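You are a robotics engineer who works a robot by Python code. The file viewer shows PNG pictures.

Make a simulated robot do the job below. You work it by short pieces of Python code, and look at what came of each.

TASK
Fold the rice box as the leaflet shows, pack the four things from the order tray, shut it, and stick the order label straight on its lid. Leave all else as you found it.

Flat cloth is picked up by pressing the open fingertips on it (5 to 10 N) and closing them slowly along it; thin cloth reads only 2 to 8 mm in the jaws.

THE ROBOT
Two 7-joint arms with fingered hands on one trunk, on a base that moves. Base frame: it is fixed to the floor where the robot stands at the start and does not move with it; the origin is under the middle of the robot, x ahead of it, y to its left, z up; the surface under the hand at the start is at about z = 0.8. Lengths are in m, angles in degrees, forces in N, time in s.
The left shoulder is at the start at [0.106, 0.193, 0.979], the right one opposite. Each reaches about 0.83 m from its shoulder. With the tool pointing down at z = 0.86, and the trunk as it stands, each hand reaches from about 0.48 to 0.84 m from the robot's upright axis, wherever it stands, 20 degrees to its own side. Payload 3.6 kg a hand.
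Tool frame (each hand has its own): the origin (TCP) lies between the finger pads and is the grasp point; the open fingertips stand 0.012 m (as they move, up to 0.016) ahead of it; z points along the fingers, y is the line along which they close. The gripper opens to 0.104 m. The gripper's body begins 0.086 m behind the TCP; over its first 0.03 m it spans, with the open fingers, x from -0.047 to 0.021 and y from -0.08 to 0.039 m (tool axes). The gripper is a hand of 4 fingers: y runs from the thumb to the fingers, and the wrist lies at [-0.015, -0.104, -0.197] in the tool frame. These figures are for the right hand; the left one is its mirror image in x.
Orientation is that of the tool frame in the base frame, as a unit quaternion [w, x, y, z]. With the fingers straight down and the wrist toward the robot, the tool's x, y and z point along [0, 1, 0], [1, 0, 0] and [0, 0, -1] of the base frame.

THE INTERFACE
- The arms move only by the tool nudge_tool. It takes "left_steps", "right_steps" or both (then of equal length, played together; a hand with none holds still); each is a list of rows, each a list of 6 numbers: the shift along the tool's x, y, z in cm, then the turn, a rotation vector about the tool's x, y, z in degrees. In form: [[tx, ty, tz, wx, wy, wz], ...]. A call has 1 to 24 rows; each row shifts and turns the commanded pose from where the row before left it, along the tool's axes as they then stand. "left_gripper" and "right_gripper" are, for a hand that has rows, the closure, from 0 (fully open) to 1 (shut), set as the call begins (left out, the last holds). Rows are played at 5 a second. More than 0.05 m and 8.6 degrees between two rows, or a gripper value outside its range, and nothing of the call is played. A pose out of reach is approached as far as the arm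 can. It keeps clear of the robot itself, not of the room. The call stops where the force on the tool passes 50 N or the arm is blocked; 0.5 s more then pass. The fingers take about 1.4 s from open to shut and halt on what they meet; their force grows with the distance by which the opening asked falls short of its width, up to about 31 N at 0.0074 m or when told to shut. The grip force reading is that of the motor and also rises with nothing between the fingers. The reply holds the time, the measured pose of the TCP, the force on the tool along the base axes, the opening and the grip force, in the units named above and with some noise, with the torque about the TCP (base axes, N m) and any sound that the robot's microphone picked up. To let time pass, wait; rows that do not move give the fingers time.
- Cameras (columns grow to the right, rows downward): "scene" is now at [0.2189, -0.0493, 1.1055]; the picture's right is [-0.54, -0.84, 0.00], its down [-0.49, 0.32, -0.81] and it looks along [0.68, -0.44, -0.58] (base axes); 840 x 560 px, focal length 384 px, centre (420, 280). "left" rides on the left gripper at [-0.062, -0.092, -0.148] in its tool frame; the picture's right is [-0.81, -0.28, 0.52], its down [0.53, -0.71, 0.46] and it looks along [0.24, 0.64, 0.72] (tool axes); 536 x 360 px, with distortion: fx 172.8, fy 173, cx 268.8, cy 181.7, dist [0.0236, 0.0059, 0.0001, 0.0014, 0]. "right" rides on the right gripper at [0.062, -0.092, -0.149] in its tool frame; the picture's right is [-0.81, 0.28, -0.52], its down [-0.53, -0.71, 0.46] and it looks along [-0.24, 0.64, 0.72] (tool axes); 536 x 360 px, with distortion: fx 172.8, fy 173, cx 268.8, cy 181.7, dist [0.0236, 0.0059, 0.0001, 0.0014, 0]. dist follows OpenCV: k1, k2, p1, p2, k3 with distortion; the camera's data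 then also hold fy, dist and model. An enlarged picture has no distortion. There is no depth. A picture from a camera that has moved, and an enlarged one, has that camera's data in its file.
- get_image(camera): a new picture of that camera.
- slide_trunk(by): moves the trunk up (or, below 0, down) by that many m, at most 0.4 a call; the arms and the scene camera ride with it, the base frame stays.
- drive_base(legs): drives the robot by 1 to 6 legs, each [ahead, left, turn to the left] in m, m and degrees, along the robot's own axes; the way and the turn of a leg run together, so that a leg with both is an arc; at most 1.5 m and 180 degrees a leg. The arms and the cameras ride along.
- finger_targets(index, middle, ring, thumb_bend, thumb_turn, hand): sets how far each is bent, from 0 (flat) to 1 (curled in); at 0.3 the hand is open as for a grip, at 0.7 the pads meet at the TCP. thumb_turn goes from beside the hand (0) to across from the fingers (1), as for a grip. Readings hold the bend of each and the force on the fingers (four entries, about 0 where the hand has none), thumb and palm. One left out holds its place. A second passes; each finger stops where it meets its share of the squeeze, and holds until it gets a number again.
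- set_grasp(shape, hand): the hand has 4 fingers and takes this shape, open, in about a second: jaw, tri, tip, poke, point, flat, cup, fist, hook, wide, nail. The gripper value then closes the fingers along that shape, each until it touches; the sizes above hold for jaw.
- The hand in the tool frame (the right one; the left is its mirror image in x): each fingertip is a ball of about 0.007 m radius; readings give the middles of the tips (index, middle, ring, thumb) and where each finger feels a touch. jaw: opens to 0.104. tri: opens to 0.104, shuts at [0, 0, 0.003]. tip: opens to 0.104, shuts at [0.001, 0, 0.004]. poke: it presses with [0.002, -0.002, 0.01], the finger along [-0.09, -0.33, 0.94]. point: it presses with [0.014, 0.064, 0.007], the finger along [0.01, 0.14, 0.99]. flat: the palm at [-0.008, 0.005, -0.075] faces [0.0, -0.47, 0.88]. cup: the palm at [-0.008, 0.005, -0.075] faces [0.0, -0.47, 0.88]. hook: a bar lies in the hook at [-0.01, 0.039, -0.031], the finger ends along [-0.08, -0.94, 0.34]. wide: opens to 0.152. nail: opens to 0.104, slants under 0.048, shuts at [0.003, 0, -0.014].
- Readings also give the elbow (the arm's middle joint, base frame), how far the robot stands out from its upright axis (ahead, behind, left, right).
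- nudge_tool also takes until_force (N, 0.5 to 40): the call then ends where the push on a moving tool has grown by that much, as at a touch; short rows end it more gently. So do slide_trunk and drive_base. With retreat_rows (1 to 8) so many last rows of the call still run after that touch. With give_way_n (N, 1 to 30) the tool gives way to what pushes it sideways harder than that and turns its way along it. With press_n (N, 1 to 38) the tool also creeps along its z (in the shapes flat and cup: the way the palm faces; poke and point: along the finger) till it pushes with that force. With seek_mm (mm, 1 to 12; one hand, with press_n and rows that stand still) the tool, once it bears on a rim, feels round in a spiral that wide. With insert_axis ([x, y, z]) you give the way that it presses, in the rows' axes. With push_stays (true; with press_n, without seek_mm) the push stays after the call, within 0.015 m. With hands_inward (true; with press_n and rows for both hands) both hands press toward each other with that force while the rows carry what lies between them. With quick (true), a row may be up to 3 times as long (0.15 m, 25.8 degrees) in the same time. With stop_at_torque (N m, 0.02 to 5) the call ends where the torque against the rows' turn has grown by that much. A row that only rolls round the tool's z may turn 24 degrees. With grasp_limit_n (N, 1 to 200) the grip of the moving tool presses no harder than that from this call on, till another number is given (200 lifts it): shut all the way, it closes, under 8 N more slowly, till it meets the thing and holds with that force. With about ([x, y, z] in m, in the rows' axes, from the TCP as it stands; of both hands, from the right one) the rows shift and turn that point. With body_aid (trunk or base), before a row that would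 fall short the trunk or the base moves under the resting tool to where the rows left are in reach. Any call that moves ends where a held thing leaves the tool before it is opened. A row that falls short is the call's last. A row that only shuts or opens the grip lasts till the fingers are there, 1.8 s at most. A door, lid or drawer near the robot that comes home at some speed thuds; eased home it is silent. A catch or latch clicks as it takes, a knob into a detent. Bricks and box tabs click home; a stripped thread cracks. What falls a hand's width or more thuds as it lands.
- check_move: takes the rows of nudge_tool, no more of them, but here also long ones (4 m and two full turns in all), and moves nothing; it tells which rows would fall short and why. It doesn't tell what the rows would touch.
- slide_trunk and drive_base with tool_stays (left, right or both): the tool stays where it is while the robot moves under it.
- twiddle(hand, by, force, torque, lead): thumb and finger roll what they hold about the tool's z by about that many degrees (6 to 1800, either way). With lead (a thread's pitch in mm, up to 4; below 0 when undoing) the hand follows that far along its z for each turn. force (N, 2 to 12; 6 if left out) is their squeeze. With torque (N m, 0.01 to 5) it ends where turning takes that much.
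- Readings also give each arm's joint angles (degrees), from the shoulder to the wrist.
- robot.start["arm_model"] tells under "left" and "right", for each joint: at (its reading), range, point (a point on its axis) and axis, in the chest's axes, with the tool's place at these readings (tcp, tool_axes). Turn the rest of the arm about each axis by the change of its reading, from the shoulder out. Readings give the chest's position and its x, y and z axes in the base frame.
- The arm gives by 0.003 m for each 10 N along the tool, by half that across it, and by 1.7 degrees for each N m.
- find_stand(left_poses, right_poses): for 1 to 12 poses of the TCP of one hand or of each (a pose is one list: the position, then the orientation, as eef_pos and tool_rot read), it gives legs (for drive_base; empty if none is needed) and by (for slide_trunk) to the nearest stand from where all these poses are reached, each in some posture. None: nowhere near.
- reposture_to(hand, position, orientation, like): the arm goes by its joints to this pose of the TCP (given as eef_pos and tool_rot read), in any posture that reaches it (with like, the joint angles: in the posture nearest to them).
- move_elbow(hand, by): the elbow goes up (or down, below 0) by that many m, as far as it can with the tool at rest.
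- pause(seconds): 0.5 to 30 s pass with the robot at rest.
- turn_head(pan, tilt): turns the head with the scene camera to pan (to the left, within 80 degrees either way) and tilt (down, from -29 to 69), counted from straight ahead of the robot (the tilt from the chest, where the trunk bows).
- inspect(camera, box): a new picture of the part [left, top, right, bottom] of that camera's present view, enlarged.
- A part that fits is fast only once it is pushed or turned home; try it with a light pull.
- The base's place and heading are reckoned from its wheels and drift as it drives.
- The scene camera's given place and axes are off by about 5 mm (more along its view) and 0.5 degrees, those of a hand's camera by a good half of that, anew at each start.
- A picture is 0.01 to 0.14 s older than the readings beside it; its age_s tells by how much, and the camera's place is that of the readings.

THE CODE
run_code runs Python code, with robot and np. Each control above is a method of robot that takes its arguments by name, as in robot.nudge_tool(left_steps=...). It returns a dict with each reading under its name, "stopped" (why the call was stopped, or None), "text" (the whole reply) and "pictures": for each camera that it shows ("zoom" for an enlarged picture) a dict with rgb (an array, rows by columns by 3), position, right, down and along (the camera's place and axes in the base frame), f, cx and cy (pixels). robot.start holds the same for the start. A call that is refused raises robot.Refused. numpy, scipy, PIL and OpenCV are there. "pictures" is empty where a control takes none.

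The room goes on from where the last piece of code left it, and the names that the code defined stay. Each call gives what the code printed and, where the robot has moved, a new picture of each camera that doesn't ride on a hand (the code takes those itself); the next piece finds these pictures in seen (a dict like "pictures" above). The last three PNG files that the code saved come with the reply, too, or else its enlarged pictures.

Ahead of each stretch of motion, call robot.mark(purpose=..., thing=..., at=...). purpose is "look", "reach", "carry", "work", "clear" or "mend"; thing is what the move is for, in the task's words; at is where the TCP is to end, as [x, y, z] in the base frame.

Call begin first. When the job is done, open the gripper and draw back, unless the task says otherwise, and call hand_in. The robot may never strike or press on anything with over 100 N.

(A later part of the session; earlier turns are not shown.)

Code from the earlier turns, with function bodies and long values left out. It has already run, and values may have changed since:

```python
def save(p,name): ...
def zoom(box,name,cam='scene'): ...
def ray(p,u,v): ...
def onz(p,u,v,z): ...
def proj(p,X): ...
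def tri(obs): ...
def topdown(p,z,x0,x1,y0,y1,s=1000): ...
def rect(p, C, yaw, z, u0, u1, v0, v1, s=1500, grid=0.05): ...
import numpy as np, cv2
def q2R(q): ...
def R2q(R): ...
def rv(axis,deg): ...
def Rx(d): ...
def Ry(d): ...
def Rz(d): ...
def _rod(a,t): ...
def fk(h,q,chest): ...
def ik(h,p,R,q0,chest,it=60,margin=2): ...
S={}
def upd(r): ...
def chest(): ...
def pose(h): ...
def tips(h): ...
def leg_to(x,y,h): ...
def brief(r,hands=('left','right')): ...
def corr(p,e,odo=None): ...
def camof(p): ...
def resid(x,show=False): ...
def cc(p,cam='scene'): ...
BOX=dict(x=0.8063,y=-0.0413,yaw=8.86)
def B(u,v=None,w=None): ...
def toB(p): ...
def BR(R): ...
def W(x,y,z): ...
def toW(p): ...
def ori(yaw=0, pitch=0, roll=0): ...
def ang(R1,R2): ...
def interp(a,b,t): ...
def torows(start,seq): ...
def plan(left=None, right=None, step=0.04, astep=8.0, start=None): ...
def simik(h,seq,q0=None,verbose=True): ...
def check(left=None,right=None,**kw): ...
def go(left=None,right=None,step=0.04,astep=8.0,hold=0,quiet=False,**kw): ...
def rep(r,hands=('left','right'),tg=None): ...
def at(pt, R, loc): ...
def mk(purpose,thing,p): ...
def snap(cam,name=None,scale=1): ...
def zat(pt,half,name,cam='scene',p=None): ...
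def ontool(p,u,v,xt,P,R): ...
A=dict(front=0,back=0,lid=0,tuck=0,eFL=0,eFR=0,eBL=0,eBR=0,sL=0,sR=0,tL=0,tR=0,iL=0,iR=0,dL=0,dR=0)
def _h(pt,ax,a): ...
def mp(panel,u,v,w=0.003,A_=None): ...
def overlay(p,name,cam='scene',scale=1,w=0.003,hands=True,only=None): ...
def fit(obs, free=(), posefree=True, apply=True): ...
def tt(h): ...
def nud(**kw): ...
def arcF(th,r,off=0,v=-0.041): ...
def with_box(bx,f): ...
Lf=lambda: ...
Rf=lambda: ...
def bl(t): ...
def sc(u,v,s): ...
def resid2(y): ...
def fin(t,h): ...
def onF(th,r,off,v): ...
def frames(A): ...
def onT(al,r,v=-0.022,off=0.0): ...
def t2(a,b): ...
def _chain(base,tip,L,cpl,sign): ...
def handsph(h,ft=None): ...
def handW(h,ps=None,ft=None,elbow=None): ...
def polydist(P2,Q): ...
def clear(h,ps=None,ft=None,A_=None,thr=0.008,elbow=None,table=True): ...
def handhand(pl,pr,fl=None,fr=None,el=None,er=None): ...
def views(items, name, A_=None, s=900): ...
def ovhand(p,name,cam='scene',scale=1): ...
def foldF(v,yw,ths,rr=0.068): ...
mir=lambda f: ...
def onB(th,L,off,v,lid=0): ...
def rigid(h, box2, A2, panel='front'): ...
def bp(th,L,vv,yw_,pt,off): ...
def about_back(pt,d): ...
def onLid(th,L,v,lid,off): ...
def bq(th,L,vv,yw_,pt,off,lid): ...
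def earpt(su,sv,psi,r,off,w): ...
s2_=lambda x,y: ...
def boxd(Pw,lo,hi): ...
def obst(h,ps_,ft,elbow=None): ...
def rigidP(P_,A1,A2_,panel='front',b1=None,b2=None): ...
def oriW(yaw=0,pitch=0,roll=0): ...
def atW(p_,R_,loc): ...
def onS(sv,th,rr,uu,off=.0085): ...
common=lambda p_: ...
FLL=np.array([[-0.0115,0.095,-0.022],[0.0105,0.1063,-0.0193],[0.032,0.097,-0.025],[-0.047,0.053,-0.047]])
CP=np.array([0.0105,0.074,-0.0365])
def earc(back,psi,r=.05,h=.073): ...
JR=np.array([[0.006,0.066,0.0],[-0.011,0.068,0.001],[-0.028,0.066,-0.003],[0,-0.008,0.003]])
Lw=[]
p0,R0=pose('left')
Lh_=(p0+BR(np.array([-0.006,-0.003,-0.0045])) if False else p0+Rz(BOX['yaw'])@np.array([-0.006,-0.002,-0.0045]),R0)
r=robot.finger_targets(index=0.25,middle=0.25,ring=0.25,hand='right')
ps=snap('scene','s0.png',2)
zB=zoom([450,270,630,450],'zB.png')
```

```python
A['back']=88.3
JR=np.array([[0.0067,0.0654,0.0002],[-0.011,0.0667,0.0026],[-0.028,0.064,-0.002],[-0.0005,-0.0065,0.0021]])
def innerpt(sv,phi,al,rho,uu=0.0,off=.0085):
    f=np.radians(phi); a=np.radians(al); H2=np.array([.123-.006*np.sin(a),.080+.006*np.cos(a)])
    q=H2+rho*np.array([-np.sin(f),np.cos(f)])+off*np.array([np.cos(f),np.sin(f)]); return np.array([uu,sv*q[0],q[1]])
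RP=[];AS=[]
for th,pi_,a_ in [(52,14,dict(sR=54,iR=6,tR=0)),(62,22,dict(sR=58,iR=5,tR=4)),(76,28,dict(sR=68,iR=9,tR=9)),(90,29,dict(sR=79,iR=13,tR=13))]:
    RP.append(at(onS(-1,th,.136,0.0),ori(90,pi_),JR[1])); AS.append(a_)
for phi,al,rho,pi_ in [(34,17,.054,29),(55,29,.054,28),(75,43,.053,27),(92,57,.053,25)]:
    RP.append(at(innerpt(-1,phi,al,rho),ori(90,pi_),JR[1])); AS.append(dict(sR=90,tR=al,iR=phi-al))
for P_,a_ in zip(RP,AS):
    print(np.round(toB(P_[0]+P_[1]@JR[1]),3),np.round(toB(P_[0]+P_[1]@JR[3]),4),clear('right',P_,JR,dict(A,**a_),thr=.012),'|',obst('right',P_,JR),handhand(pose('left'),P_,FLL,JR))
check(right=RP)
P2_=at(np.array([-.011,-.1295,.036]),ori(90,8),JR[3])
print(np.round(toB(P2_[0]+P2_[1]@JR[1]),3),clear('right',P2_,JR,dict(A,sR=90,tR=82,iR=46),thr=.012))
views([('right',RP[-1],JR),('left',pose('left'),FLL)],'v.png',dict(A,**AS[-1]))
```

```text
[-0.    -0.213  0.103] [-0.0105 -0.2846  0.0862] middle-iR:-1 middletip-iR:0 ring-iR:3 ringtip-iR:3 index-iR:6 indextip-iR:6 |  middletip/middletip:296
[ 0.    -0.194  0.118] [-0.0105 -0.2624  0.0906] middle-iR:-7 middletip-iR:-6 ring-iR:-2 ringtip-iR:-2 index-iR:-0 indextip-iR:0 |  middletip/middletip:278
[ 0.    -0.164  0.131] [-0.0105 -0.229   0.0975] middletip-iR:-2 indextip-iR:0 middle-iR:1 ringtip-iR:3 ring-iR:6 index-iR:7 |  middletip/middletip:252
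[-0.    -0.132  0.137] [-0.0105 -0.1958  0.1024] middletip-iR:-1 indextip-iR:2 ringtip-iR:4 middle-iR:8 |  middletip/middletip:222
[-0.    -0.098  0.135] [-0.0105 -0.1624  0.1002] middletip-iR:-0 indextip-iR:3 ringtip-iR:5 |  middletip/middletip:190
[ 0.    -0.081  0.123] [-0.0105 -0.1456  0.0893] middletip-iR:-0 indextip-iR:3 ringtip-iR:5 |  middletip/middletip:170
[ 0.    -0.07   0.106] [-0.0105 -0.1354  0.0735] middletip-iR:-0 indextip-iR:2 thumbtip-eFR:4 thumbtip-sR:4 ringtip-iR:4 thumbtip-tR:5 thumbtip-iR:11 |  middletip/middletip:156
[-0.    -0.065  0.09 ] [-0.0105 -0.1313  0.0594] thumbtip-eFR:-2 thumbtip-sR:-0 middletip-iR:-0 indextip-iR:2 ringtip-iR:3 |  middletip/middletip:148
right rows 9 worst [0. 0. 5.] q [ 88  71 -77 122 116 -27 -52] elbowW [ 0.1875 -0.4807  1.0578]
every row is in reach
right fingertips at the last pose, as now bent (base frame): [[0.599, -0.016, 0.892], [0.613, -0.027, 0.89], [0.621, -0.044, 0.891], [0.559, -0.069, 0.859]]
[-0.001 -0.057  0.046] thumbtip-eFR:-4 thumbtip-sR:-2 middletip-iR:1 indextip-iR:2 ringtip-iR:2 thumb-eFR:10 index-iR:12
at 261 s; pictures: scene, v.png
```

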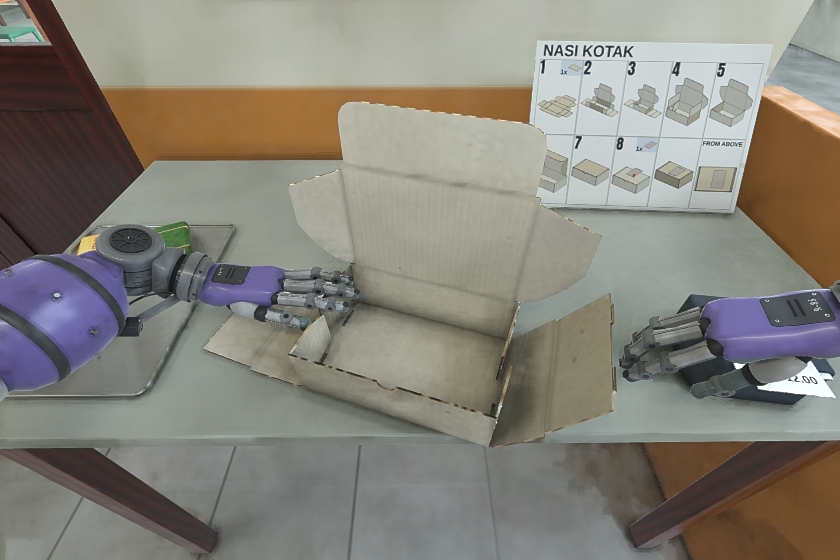

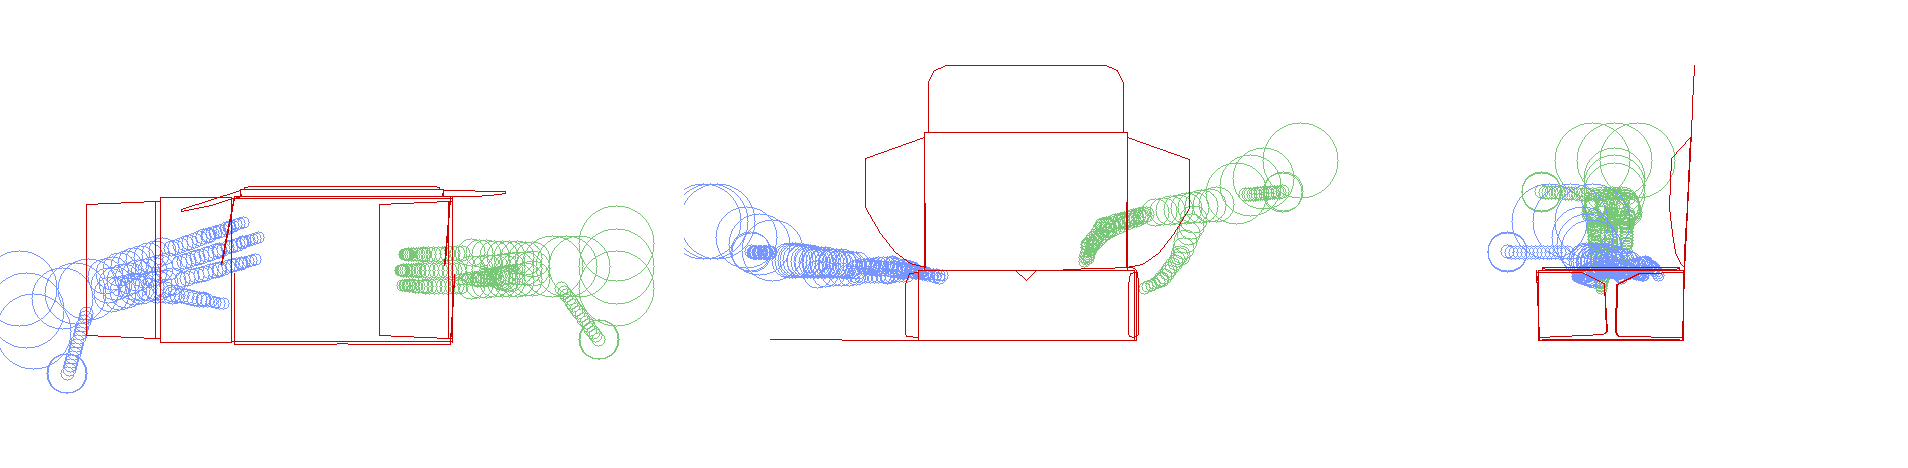

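```python
mk('work','right inner panel, rolled over the ears',RP[-1])
r=go(right=RP,step=0.02)
A.update(sR=90,tR=57,iR=35)
ps=snap('scene','s0.png',2); overlay(ps,'o0.png','scene',2)
pr_=snap('right','r0.png',2)
pl_=robot.inspect(camera='left',box=[130,30,340,170])['pictures']['zoom']; save(pl_,'l0.png')
```

```text
t 264.7 stopped: None
  right B [-0.0103 -0.1257  0.0659] err 0.0020 0.6 F [ 0.4 -0.2  1.8] ff [0.0, 2.5, 0.0, 0.0, 0.1, 0.0] open 0.0576 q [ 87  71 -76 121 118 -27 -53]
  extra {'left_touch': [None, None, [0.0336, 0.0818, -0.0324], None], 'right_touch': [None, [-0.0116, 0.0661, 0.0083], None, None], "right joints allow a turn about the tool's z of": [10.0, -180.0]}
at 265 s; pictures: scene, o0.png, r0.png, l0.png
```

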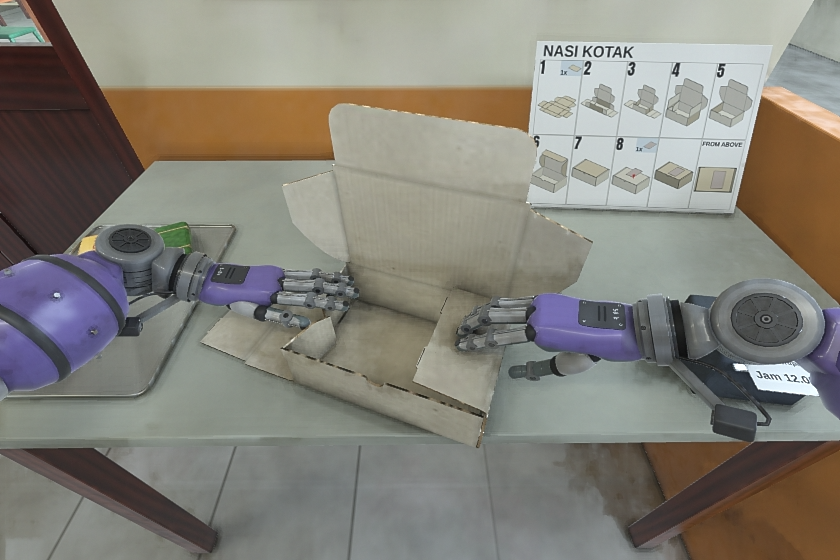

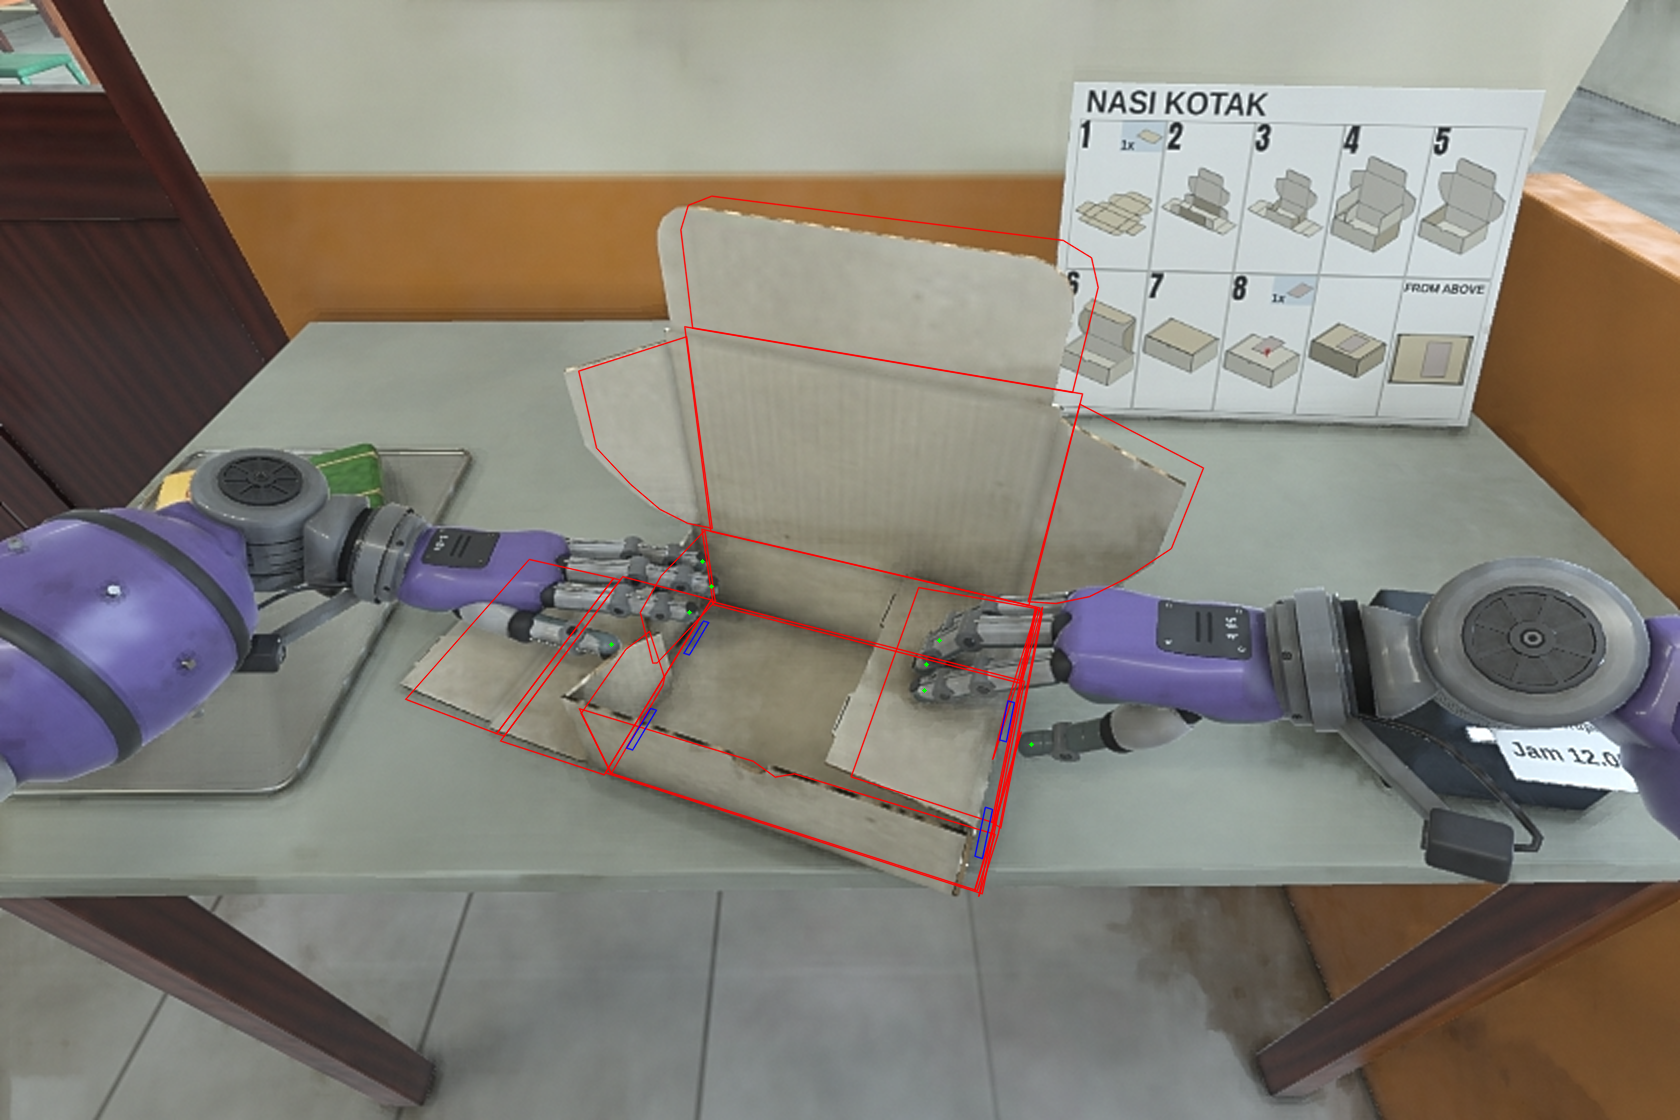

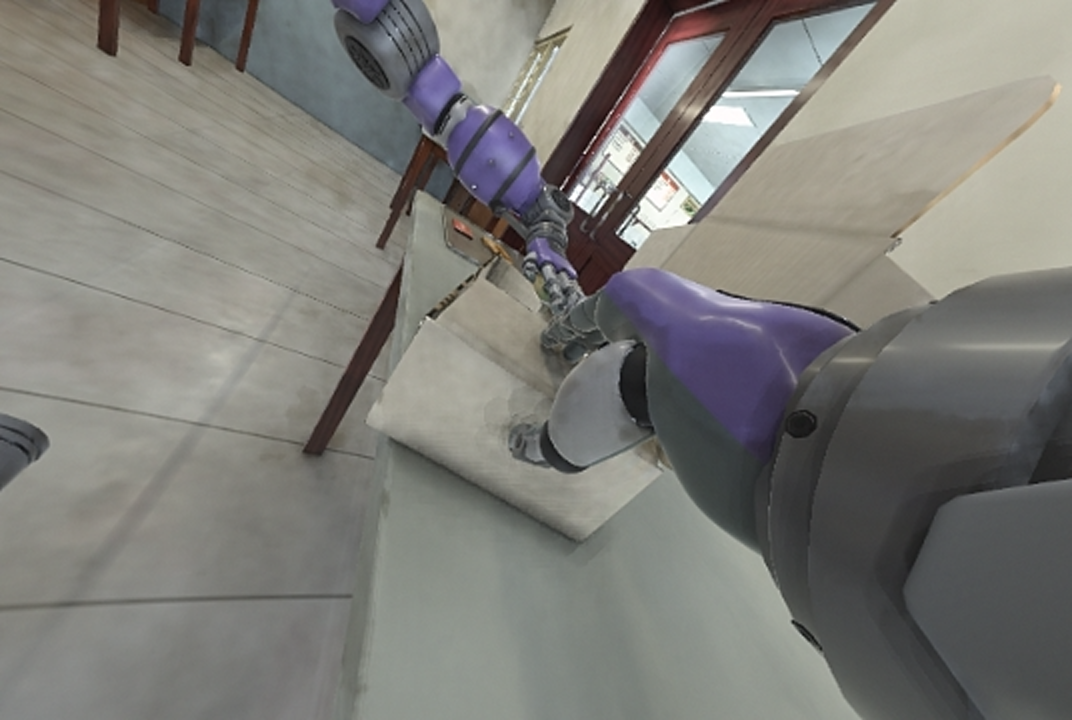

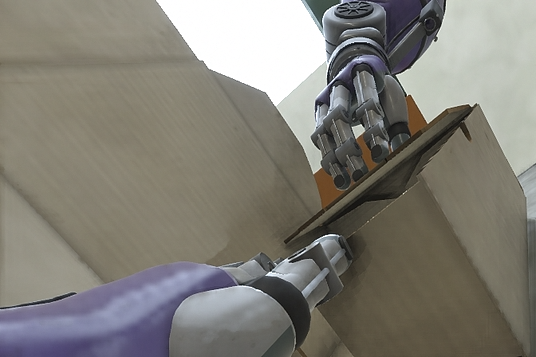

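```python
zB=zoom([390,280,560,450],'zB.png')
zA=zoom([190,280,360,400],'zA.png')
```

```text
at 265 s; pictures: zB.png, zA.png
```

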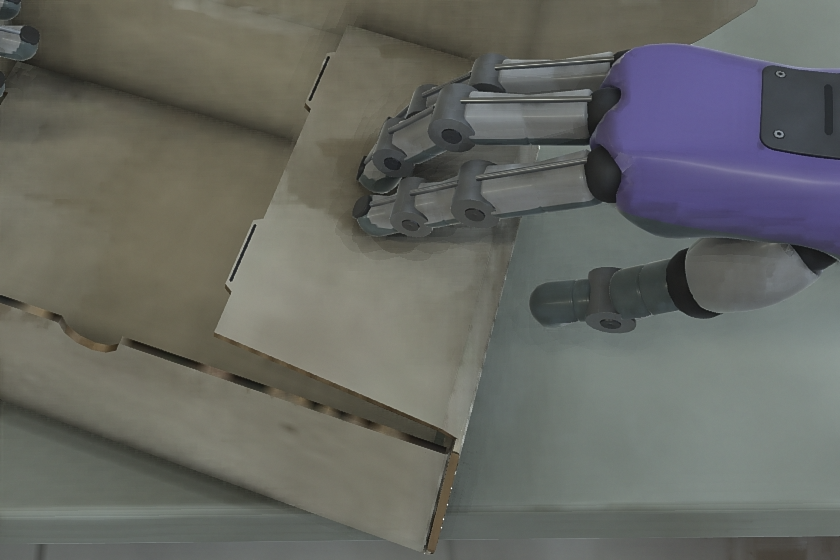

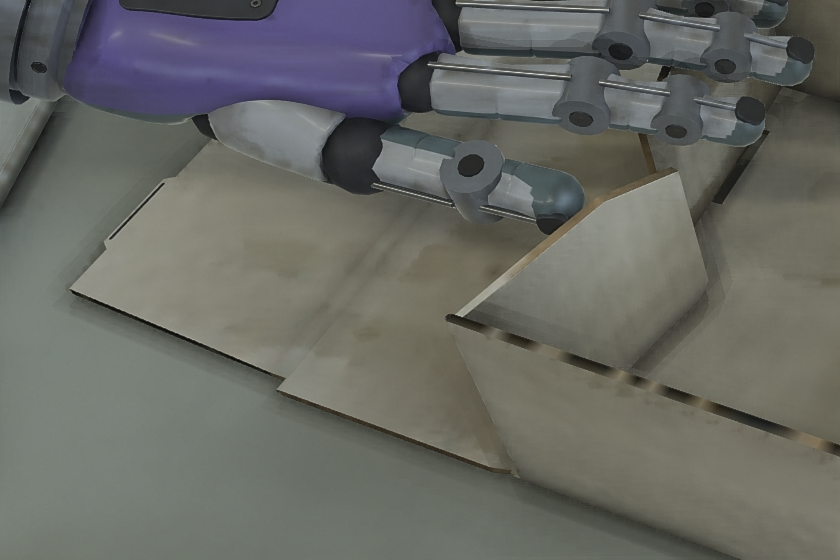

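```python
obs=[(zA,'scene',('iL',-0.0732,0.2843),(71,290)),(zA,'scene',('sL',-0.0805,0.2015),(278,390)),(zA,'scene',('front',-0.157,0.12,0.0015),(448,317)),(zA,'scene',('base',0.0255,0.117),(719,202)),(zA,'scene',('base',0.0585,0.117),(765,131)),(zA,'scene',('eFL',-0.139,0.195,0.0015),(675,171)),
(zB,'scene',('front',-0.157,-0.12,0.0015),(448,451)),(zB,'scene',('sR',-0.0805,-0.123,0.0015),(429,552)),(zB,'scene',('sR',-0.0805,-0.2015,0.0015),(455,455)),(zB,'scene',('iR',-0.0732,-0.2843,0.0),(215,331)),(zB,'scene',('iR',0.0732,-0.2843,0.0),(347,27)),
(ps,'scene',('lid',0.311,0.113),s2_(664,329)),(ps,'scene',('lid',0.311,-0.113),s2_(1060,405))]
fit(obs,free=('sR','iR','back','front','eFL'))
overlay(zB,'zBo.png')
print(np.round([toB(t) for t in tips('right')],4))
```

```text
fit [  0.662    0.0288 -45.097 ] {'sR': np.float64(90.2), 'iR': np.float64(29.8), 'back': np.float64(91.1), 'front': np.float64(88.5), 'eFL': np.float64(105.2)} res mm [1.3 0.1 0.5 1.5 1.1 0.4 0.5 1.  1.5 0.7 0.6 1.4 1.7]
[[-0.0139 -0.0776  0.0939]
 [ 0.0048 -0.0735  0.0929]
 [ 0.0212 -0.0762  0.097 ]
 [-0.0061 -0.1416  0.0619]]
at 265 s; pictures: zBo.png
```

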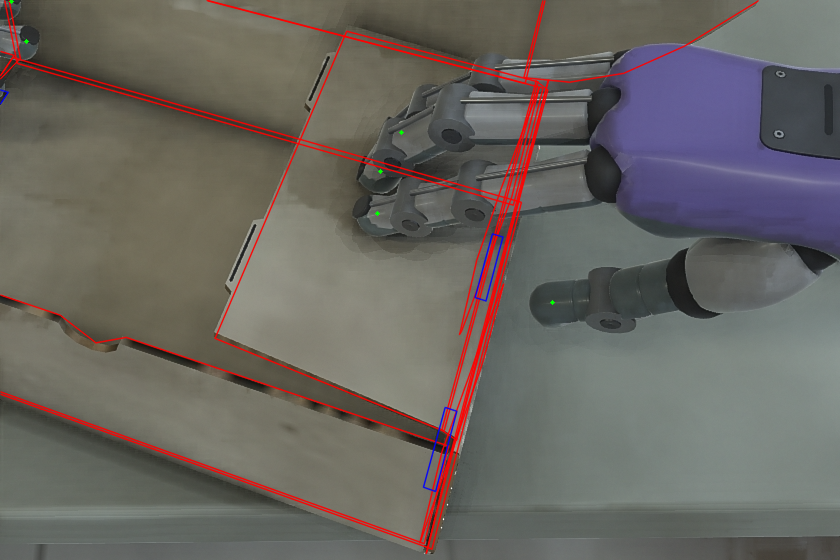

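```python
RQ=[at(np.array([-.010,-s_,w_]),ori(91,pi_),JR[3]) for s_,w_,pi_ in [(.1315,.058,23),(.130,.048,17),(.130,.040,11),(.130,.034,7)]]
for P_ in RQ: print(np.round(toB(P_[0]+P_[1]@JR[1]),3))
r=go(right=RQ,step=0.008,astep=4)
print(np.round([toB(t) for t in tips('right')],4))
A.update(tR=82,iR=46)
zB=zoom([390,280,560,450],'zB.png'); overlay(zB,'zBo.png')
pl_=robot.inspect(camera='left',box=[130,30,340,170])['pictures']['zoom']; save(pl_,'l0.png')
```

```text
[-0.001 -0.064  0.086]
[-0.001 -0.06   0.069]
[-0.001 -0.058  0.053]
[-0.001 -0.057  0.042]
t 266.7 stopped: None
  right B [-0.0083 -0.125   0.0363] err 0.0026 0.4 F [-1.1 -4.2  4.7] ff [1.0, 1.0, 0.1, 0.1, 4.9, 0.0] open 0.0508 q [101  61 -87 123  83 -40 -14]
  extra {'left_touch': [None, None, [0.0332, 0.0802, -0.0335], [-0.0482, 0.062, -0.0451]], 'right_touch': [[0.0064, 0.059, 0.0045], [-0.0118, 0.0617, 0.0077], None, [0.0012, 0.0042, 0.0019]], "right joints allow a turn about the tool's z of": [150.0, -180.0]}
[[-0.0156 -0.0628  0.0431]
 [ 0.0024 -0.0586  0.04  ]
 [ 0.019  -0.0583  0.0461]
 [-0.0109 -0.1268  0.0353]]
at 267 s; pictures: scene, zB.png, zBo.png, l0.png
```

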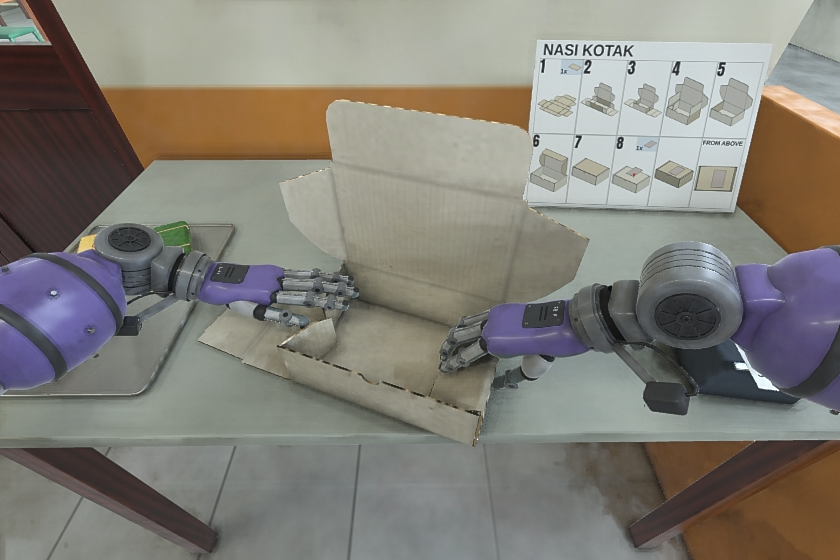

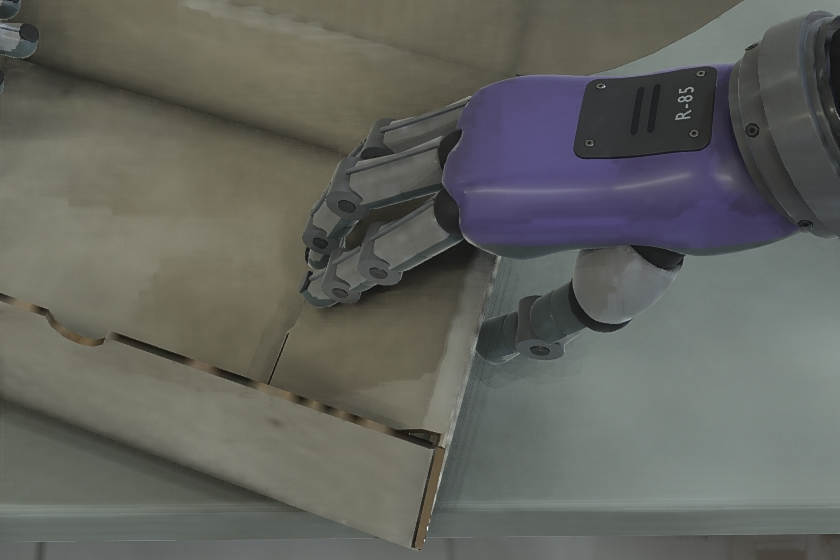

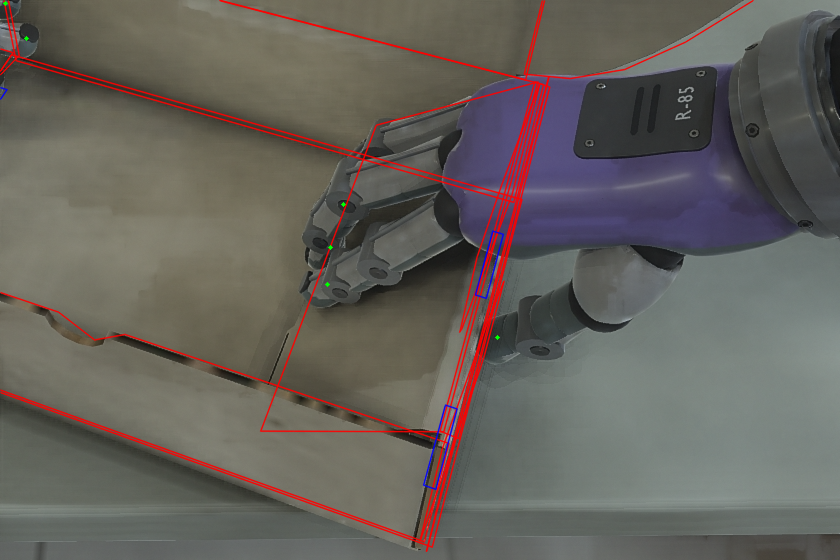

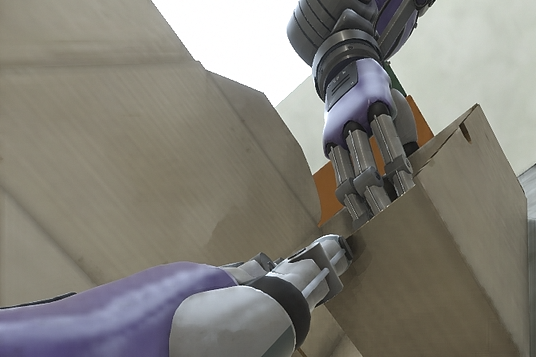

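```python
r=robot.finger_targets(index=0.8,middle=0.8,ring=0.8,hand='right'); rep(r,['right']); print(r['text'][-400:])
print(np.round([toB(t) for t in tips('right')],4),S['right_bend'])
r=robot.pause(seconds=1.0); rep(r,['right'])
print(np.round([toB(t) for t in tips('right')],4),S['right_bend'])
zB=zoom([390,280,560,450],'zB.png')
pl_=robot.inspect(camera='left',box=[130,30,340,170])['pictures']['zoom']; save(pl_,'l0.png')
```

```text
t 267.9 stopped: None
  right B [-0.0097 -0.1236  0.0345]  F [-0.6 -2.5  2. ] ff [0.1, 0.1, 2.6, 0.1, 4.9, 0.0] open 0.0485 q [101  61 -87 123  83 -40 -14]
  extra {'left_mean force': [0.59, 0.17, 3.24], 'left_touch': [None, None, [0.0339, 0.0778, -0.0351], [-0.0485, 0.062, -0.0452]], 'right_mean force': [-3.27, -1.01, 3.19], 'right_touch': [None, None, [-0.0341, 0.043, 0.0044], [-0.001, 0.0036, 0.0026]]}
right_joint angles: [101.3, 61.0, -87.2, 122.6, 83.3, -40.1, -13.8]
right_elbow: [0.2473, -0.3001, 1.0629]
trunk travel left (down, up): [-0.355, 0.181]
robot x, y, heading: [0.2189, 0.213, -25.2]
stands out: [0.577, 0.272, 0.484, 0.516]
chest position: [0.2737, 0.1844, 1.1315]
chest axes: [[0.7714, -0.3672, -0.5197], [0.4299, 0.9029, 0.0001], [0.4692, -0.2235, 0.8543]]
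head pan, tilt: [0.1, 45.1]
[[-0.0164 -0.063   0.0393]
 [ 0.0007 -0.0674  0.0349]
 [ 0.0254 -0.0759  0.0375]
 [-0.0084 -0.1248  0.0335]] [0.28, 0.31, 0.38, 0.77, 1.0]
t 269.0 stopped: None
  right B [-0.0093 -0.1233  0.0345]  F [ 0.9 -2.3  1.6] ff [0.0, 0.0, 2.4, 0.0, 4.9, 0.0] open 0.0488 q [101  61 -87 122  83 -40 -14]
  extra {'left_mean force': [0.31, 0.49, 2.68], 'left_touch': [None, None, [0.0328, 0.0777, -0.0347], None], 'right_mean force': [-1.47, -1.68, 1.78], 'right_touch': [None, None, [-0.0351, 0.0408, 0.0047], [-0.0005, 0.0033, 0.0022]]}
[[-0.016  -0.0627  0.0394]
 [ 0.0011 -0.0671  0.035 ]
 [ 0.025  -0.0774  0.038 ]
 [-0.0079 -0.1245  0.0334]] [0.28, 0.31, 0.4, 0.76, 1.0]
at 269 s; pictures: scene, zB.png, l0.png
```

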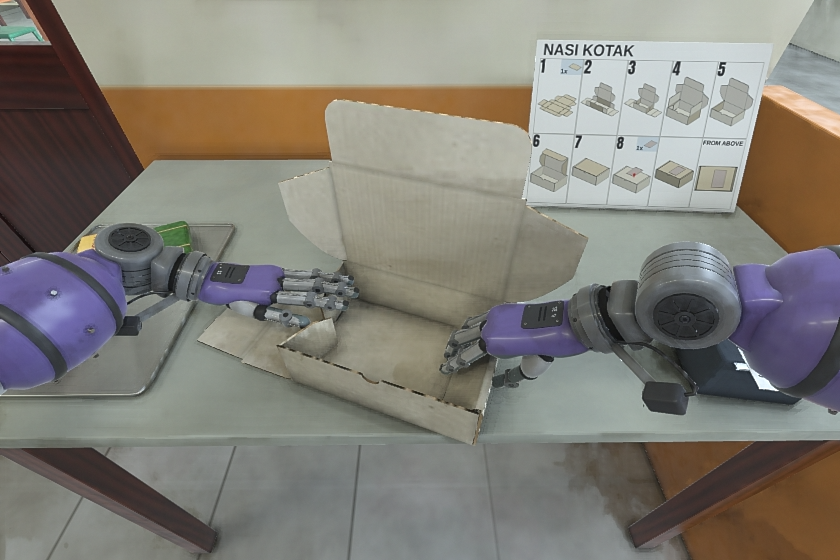

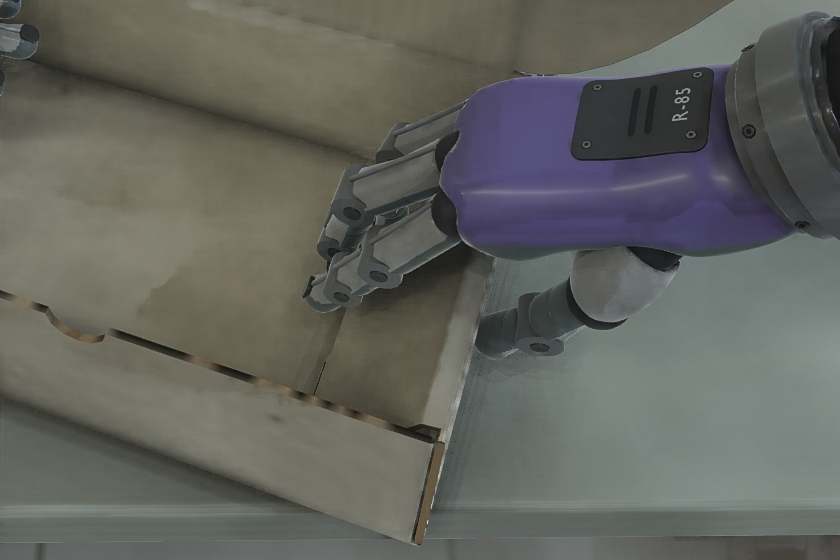

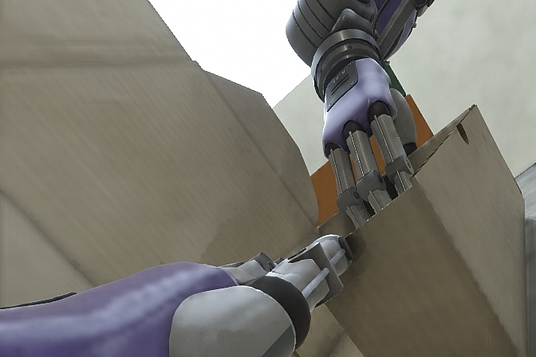

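```python
r=nud(right_steps=[[0]*6],right_gripper=1.0,grasp_limit_n=200); print([ (k,r[k]) for k in r if 'sound' in k or 'hear' in k])
print(np.round([toB(t) for t in tips('right')],4),S['right_bend'],S['right_shape'])
zB=zoom([390,280,560,450],'zB.png')
```

```text
t 269.7 stopped: None
  right B [-0.0093 -0.1223  0.0345]  F [ 0.1  2.4 -0.5] ff [0.5, 1.3, 0.1, 0.0, 0.0, 0.1] open 0.0574 q [101  61 -87 122  83 -40 -14]
  extra {'left_mean force': [0.1, 0.09, 4.38], 'left_touch': [None, None, [0.0326, 0.0763, -0.033], None], 'right_mean force': [1.02, 0.09, 0.73], 'right_touch': [[0.0061, 0.0498, 0.0076], [-0.0114, 0.0481, 0.0069], None, None], "right joints allow a turn about the tool's z of": [150.0, -180.0]}
[]
[[-0.0164 -0.0684  0.0378]
 [ 0.0015 -0.0692  0.037 ]
 [ 0.0171 -0.0703  0.0407]
 [-0.0094 -0.1359  0.0303]] [0.34, 0.35, 0.36, 0.66, 1.0] jaw
at 270 s; pictures: scene, zB.png
```

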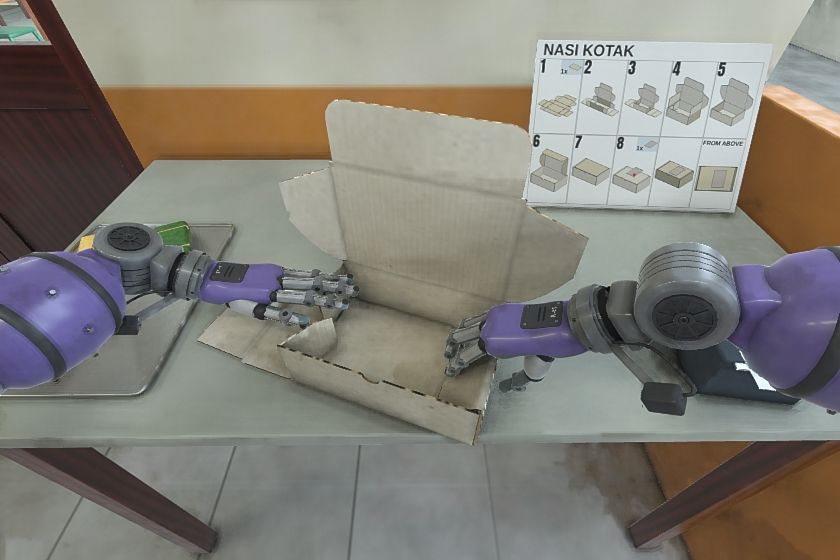

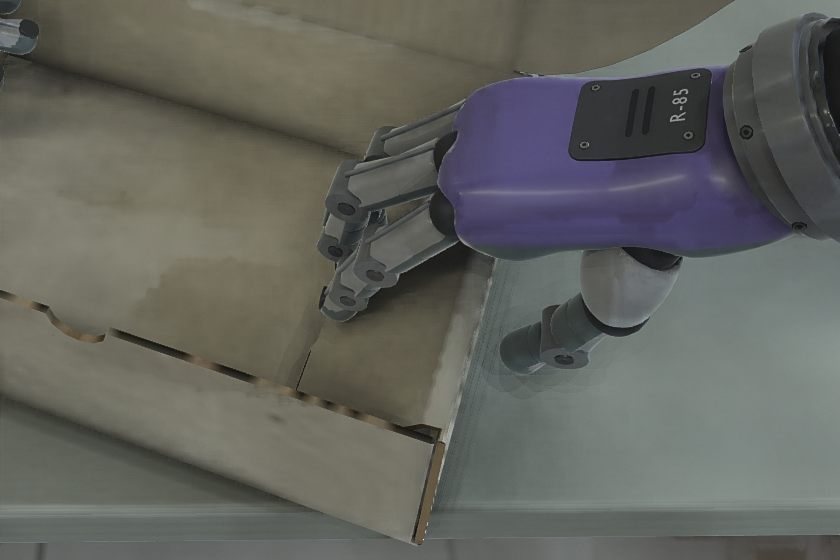

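```python
for i in range(4):
    r=robot.pause(seconds=0.7); rep(r,['right'])
    print(np.round([toB(t) for t in tips('right')],4).tolist(),S['right_bend'],S['right_finger_force'])
    if S['right_finger forces'][4]>15: break
zB=zoom([390,280,560,450],'zB.png')
```

```text
t 272.5 stopped: None
  right B [-0.0077 -0.1223  0.0348]  F [0.4 0.8 0.3] ff [1.1, 0.0, 0.4, 0.0, 0.0, 0.1] open 0.0575 q [101  61 -87 123  83 -40 -14]
  extra {'left_mean force': [0.29, -0.12, 1.96], 'left_touch': [None, None, [0.0324, 0.0772, -0.038], None], 'right_mean force': [0.58, 0.64, 0.9], 'right_touch': [[0.0059, 0.0459, 0.0075], None, [-0.0272, 0.0423, 0.0033], None]}
[[-0.0136, -0.0715, 0.0362], [0.004, -0.07, 0.0372], [0.0194, -0.0742, 0.0406], [-0.0086, -0.1294, 0.0326]] [0.36, 0.35, 0.39, 0.67, 1.0] 4.9
t 273.3 stopped: None
  right B [-0.0077 -0.1223  0.0349]  F [0.2 0.8 1.1] ff [1.1, 0.0, 0.4, 0.0, 0.0, 0.1] open 0.0575 q [101  61 -87 123  83 -40 -14]
  extra {'left_mean force': [0.52, -0.13, 2.38], 'left_touch': [None, None, [0.0329, 0.0762, -0.0366], None], 'right_mean force': [0.74, 0.49, 1.01], 'right_touch': [[0.0067, 0.046, 0.0071], None, [-0.0263, 0.042, 0.003], None]}
[[-0.0136, -0.0715, 0.0363], [0.004, -0.07, 0.0373], [0.0194, -0.0742, 0.0407], [-0.0086, -0.1294, 0.0327]] [0.36, 0.35, 0.39, 0.67, 1.0] 5.4
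t 274.1 stopped: None
  right B [-0.0077 -0.1223  0.0348]  F [1.1 1.  1.8] ff [1.1, 0.0, 0.4, 0.0, 0.0, 0.0] open 0.0575 q [101  61 -87 123  83 -40 -14]
  extra {'left_mean force': [0.66, 0.17, 3.37], 'left_touch': [None, None, [0.033, 0.0761, -0.0372], None], 'right_mean force': [0.92, 0.52, 1.1], 'right_touch': [[0.0059, 0.0468, 0.0071], None, [-0.0271, 0.043, 0.0022], None]}
[[-0.0136, -0.0715, 0.0362], [0.004, -0.07, 0.0372], [0.0194, -0.0742, 0.0406], [-0.0086, -0.1294, 0.0326]] [0.36, 0.35, 0.39, 0.67, 1.0] 5.0
t 274.8 stopped: None
  right B [-0.0078 -0.1224  0.0349]  F [0.1 2.3 1.9] ff [1.1, 0.0, 0.5, 0.0, 0.1, 0.1] open 0.0575 q [101  61 -87 123  83 -40 -14]
  extra {'left_mean force': [0.21, 0.13, 3.35], 'left_touch': [None, None, [0.0326, 0.0736, -0.0352], None], 'right_mean force': [1.07, 0.46, 1.18], 'right_touch': [[0.0057, 0.0466, 0.0074], None, [-0.0273, 0.0427, 0.0027], None]}
[[-0.0137, -0.0715, 0.0363], [0.004, -0.0701, 0.0373], [0.0193, -0.0742, 0.0407], [-0.0087, -0.1295, 0.0327]] [0.36, 0.35, 0.39, 0.67, 1.0] 5.3
at 275 s; pictures: scene, zB.png
```

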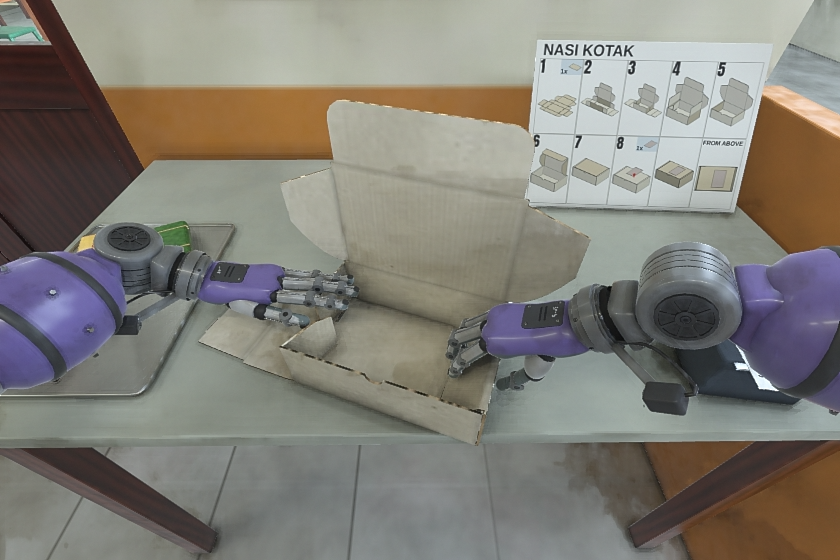

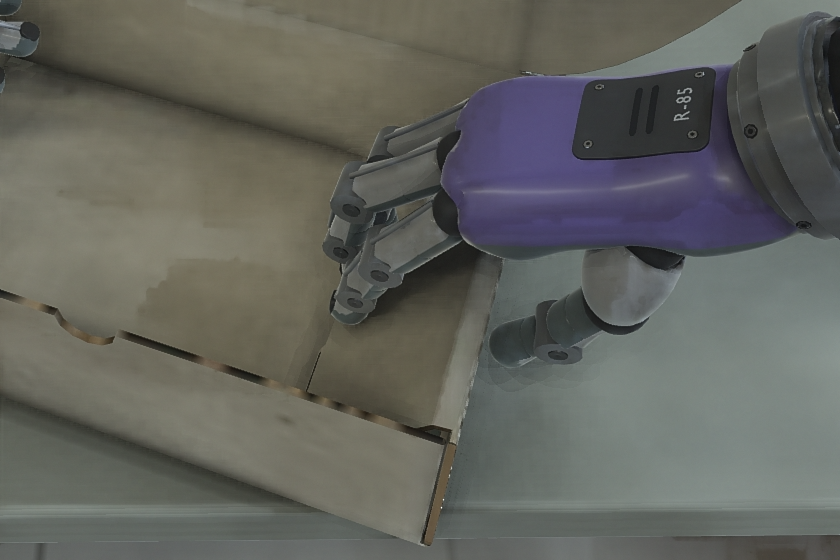

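```python
def shift(h,du=0,dv=0,dw=0):
    p_,R_=pose(h); return (p_+Rz(BOX['yaw'])@np.array([du,dv,dw]),R_)
r=go(right=[shift('right',0,.007,-.003)],step=0.004,hold=4,right_gripper=1.0)
print(np.round([toB(t) for t in tips('right')],4).tolist(),S['right_bend'],S['right_finger_force'])
for i in range(3):
    if S['right_finger forces'][4]>15: break
    r=robot.pause(seconds=0.7); rep(r,['right'])
    print(np.round([toB(t) for t in tips('right')],4).tolist(),S['right_bend'],S['right_finger_force'])
zB=zoom([390,280,560,450],'zB.png')
```

```text
t 278.7 stopped: None
  right B [-0.0101 -0.1167  0.0315] err 0.0027 0.2 F [-0.1 -1.3  0.4] ff [1.9, 0.1, 0.0, 0.1, 3.1, 0.0] open 0.0527 q [101  60 -87 122  82 -40 -12]
  extra {'left_mean force': [0.56, 0.26, 0.86], 'left_touch': [None, None, None, [-0.0479, 0.0632, -0.0477]], 'right_mean force': [-1.39, -1.3, 0.97], 'right_touch': [[0.0052, 0.0404, 0.0086], None, None, [0.0012, 0.0031, 0.0]], "right joints allow a turn about the tool's z of": [150.0, -180.0]}
[[-0.0168, -0.0706, 0.0305], [-0.0, -0.0687, 0.0328], [0.0171, -0.0692, 0.0373], [-0.011, -0.1194, 0.0328]] [0.39, 0.39, 0.39, 0.67, 1.0] 15.6
t 279.4 stopped: None
  right B [-0.0103 -0.1172  0.0318]  F [ 0.1 -1.8  0.1] ff [4.0, 0.1, 0.1, 0.1, 6.6, 0.0] open 0.0443 q [101  60 -87 122  82 -40 -12]
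  extra {'left_mean force': [0.24, 0.42, 2.74], 'left_touch': [None, None, [0.0326, 0.0631, -0.0411], [-0.0486, 0.061, -0.0448]], 'right_mean force': [-1.57, -1.19, 0.21], 'right_touch': [[0.0058, 0.0349, 0.007], None, None, [0.0012, 0.0076, -0.001]]}
[[-0.0168, -0.0777, 0.0301], [0.0004, -0.076, 0.0323], [0.015, -0.073, 0.0369], [-0.0117, -0.1154, 0.0341]] [0.43, 0.43, 0.42, 0.75, 1.0] 20.8
t 280.1 stopped: None
  right B [-0.0099 -0.1163  0.0319]  F [-0.6  0.1  0.8] ff [9.4, 2.7, 1.6, 0.0, 14.8, 0.0] open 0.0352 q [101  60 -87 122  82 -40 -12]
  extra {'left_mean force': [0.29, 0.69, 2.45], 'left_touch': [None, None, None, [-0.0493, 0.0617, -0.0468]], 'right_mean force': [-1.33, -1.03, 0.07], 'right_touch': [[0.0058, 0.0338, 0.0051], [-0.0122, 0.0339, 0.0049], [-0.0269, 0.0345, 0.0012], [0.0009, 0.0098, -0.0012]]}
[[-0.0161, -0.0773, 0.0314], [0.0017, -0.0756, 0.0327], [0.0168, -0.0769, 0.0366], [-0.0109, -0.1116, 0.0336]] [0.45, 0.45, 0.46, 0.8, 1.0] 27.4
t 280.9 stopped: None
  right B [-0.0101 -0.1166  0.0318]  F [-0.2 -1.2 -0.6] ff [11.5, 4.3, 1.9, 0.0, 18.8, 0.0] open 0.0255 q [101  60 -87 122  82 -40 -12]
  extra {'left_mean force': [0.42, 0.05, 0.01], 'left_touch': [None, None, None, [-0.0497, 0.0616, -0.0459]], 'right_mean force': [-0.53, -0.5, 0.13], 'right_touch': [[0.0056, 0.0291, 0.0037], [-0.0111, 0.0303, 0.0028], [-0.0272, 0.0301, -0.0002], [0.0019, 0.0138, -0.001]]}
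[[-0.0167, -0.0821, 0.0319], [0.0005, -0.0811, 0.0336], [0.0163, -0.0813, 0.0364], [-0.0112, -0.1075, 0.0341]] [0.49, 0.49, 0.49, 0.75, 1.0] 31.4
at 281 s; pictures: scene, zB.png
```

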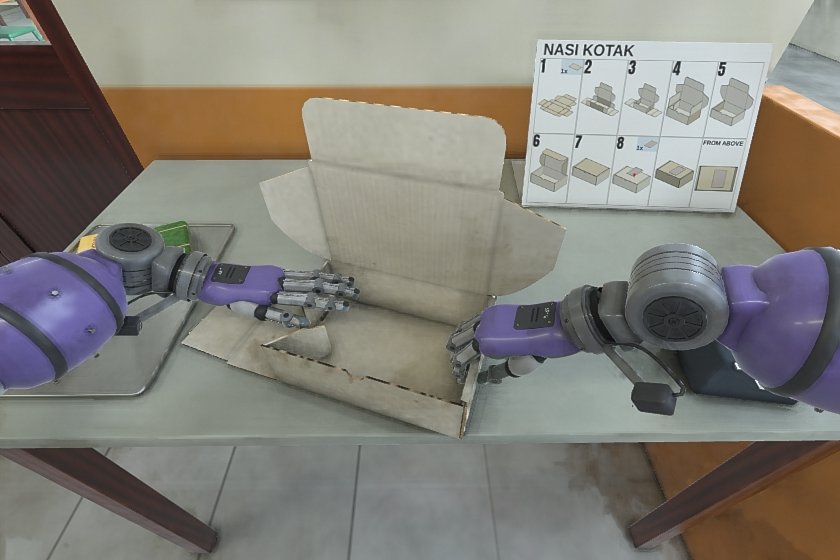

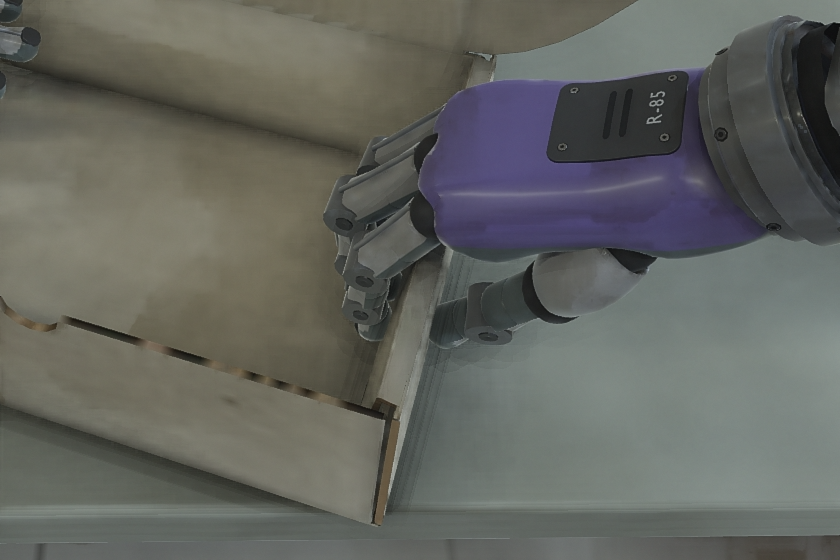

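```python
r=robot.pause(seconds=1.0); rep(r,['right','left'])
print(np.round([toB(t) for t in tips('right')],4).tolist(),S['right_bend'],S['right_finger_force'])
print([l for l in r['text'].split('\n') if 'sound' in l or 'hear' in l or 'click' in l])
zB=zoom([410,330,510,440],'zB.png')
zA=zoom([230,250,400,400],'zA.png')
ps=snap('scene','s0.png',2)
```

```text
t 282.4 stopped: None
  right B [-0.0101 -0.1166  0.0315]  F [-0.6 -0.5  0. ] ff [13.7, 5.2, 3.3, 0.1, 22.5, 0.0] open 0.0152 q [101  60 -87 122  82 -40 -12]
  left B [-0.0047  0.1595  0.0038]  F [-0.7 -1.3  0.2] ff [0.0, 0.0, 0.3, 0.0, 0.4, 0.0] open 0.0002 q [ 79  48 -54  69 130 -73 -91]
  extra {'left_mean force': [0.3, 0.14, 0.37], 'left_touch': [None, None, [0.0326, 0.0546, -0.0513], [-0.0461, 0.0606, -0.0427]], 'right_mean force': [-0.22, -0.23, -0.01], 'right_touch': [[0.0062, 0.0236, 0.0028], [-0.012, 0.025, 0.0033], [-0.0277, 0.0259, 0.0], [0.0001, 0.0166, 0.0006]]}
[[-0.0174, -0.087, 0.0307], [0.0003, -0.0862, 0.0319], [0.0163, -0.0855, 0.0355], [-0.0106, -0.1057, 0.0343]] [0.54, 0.53, 0.52, 0.7, 1.0] 30.5
[]
at 282 s; pictures: scene, zB.png, zA.png, s0.png
```

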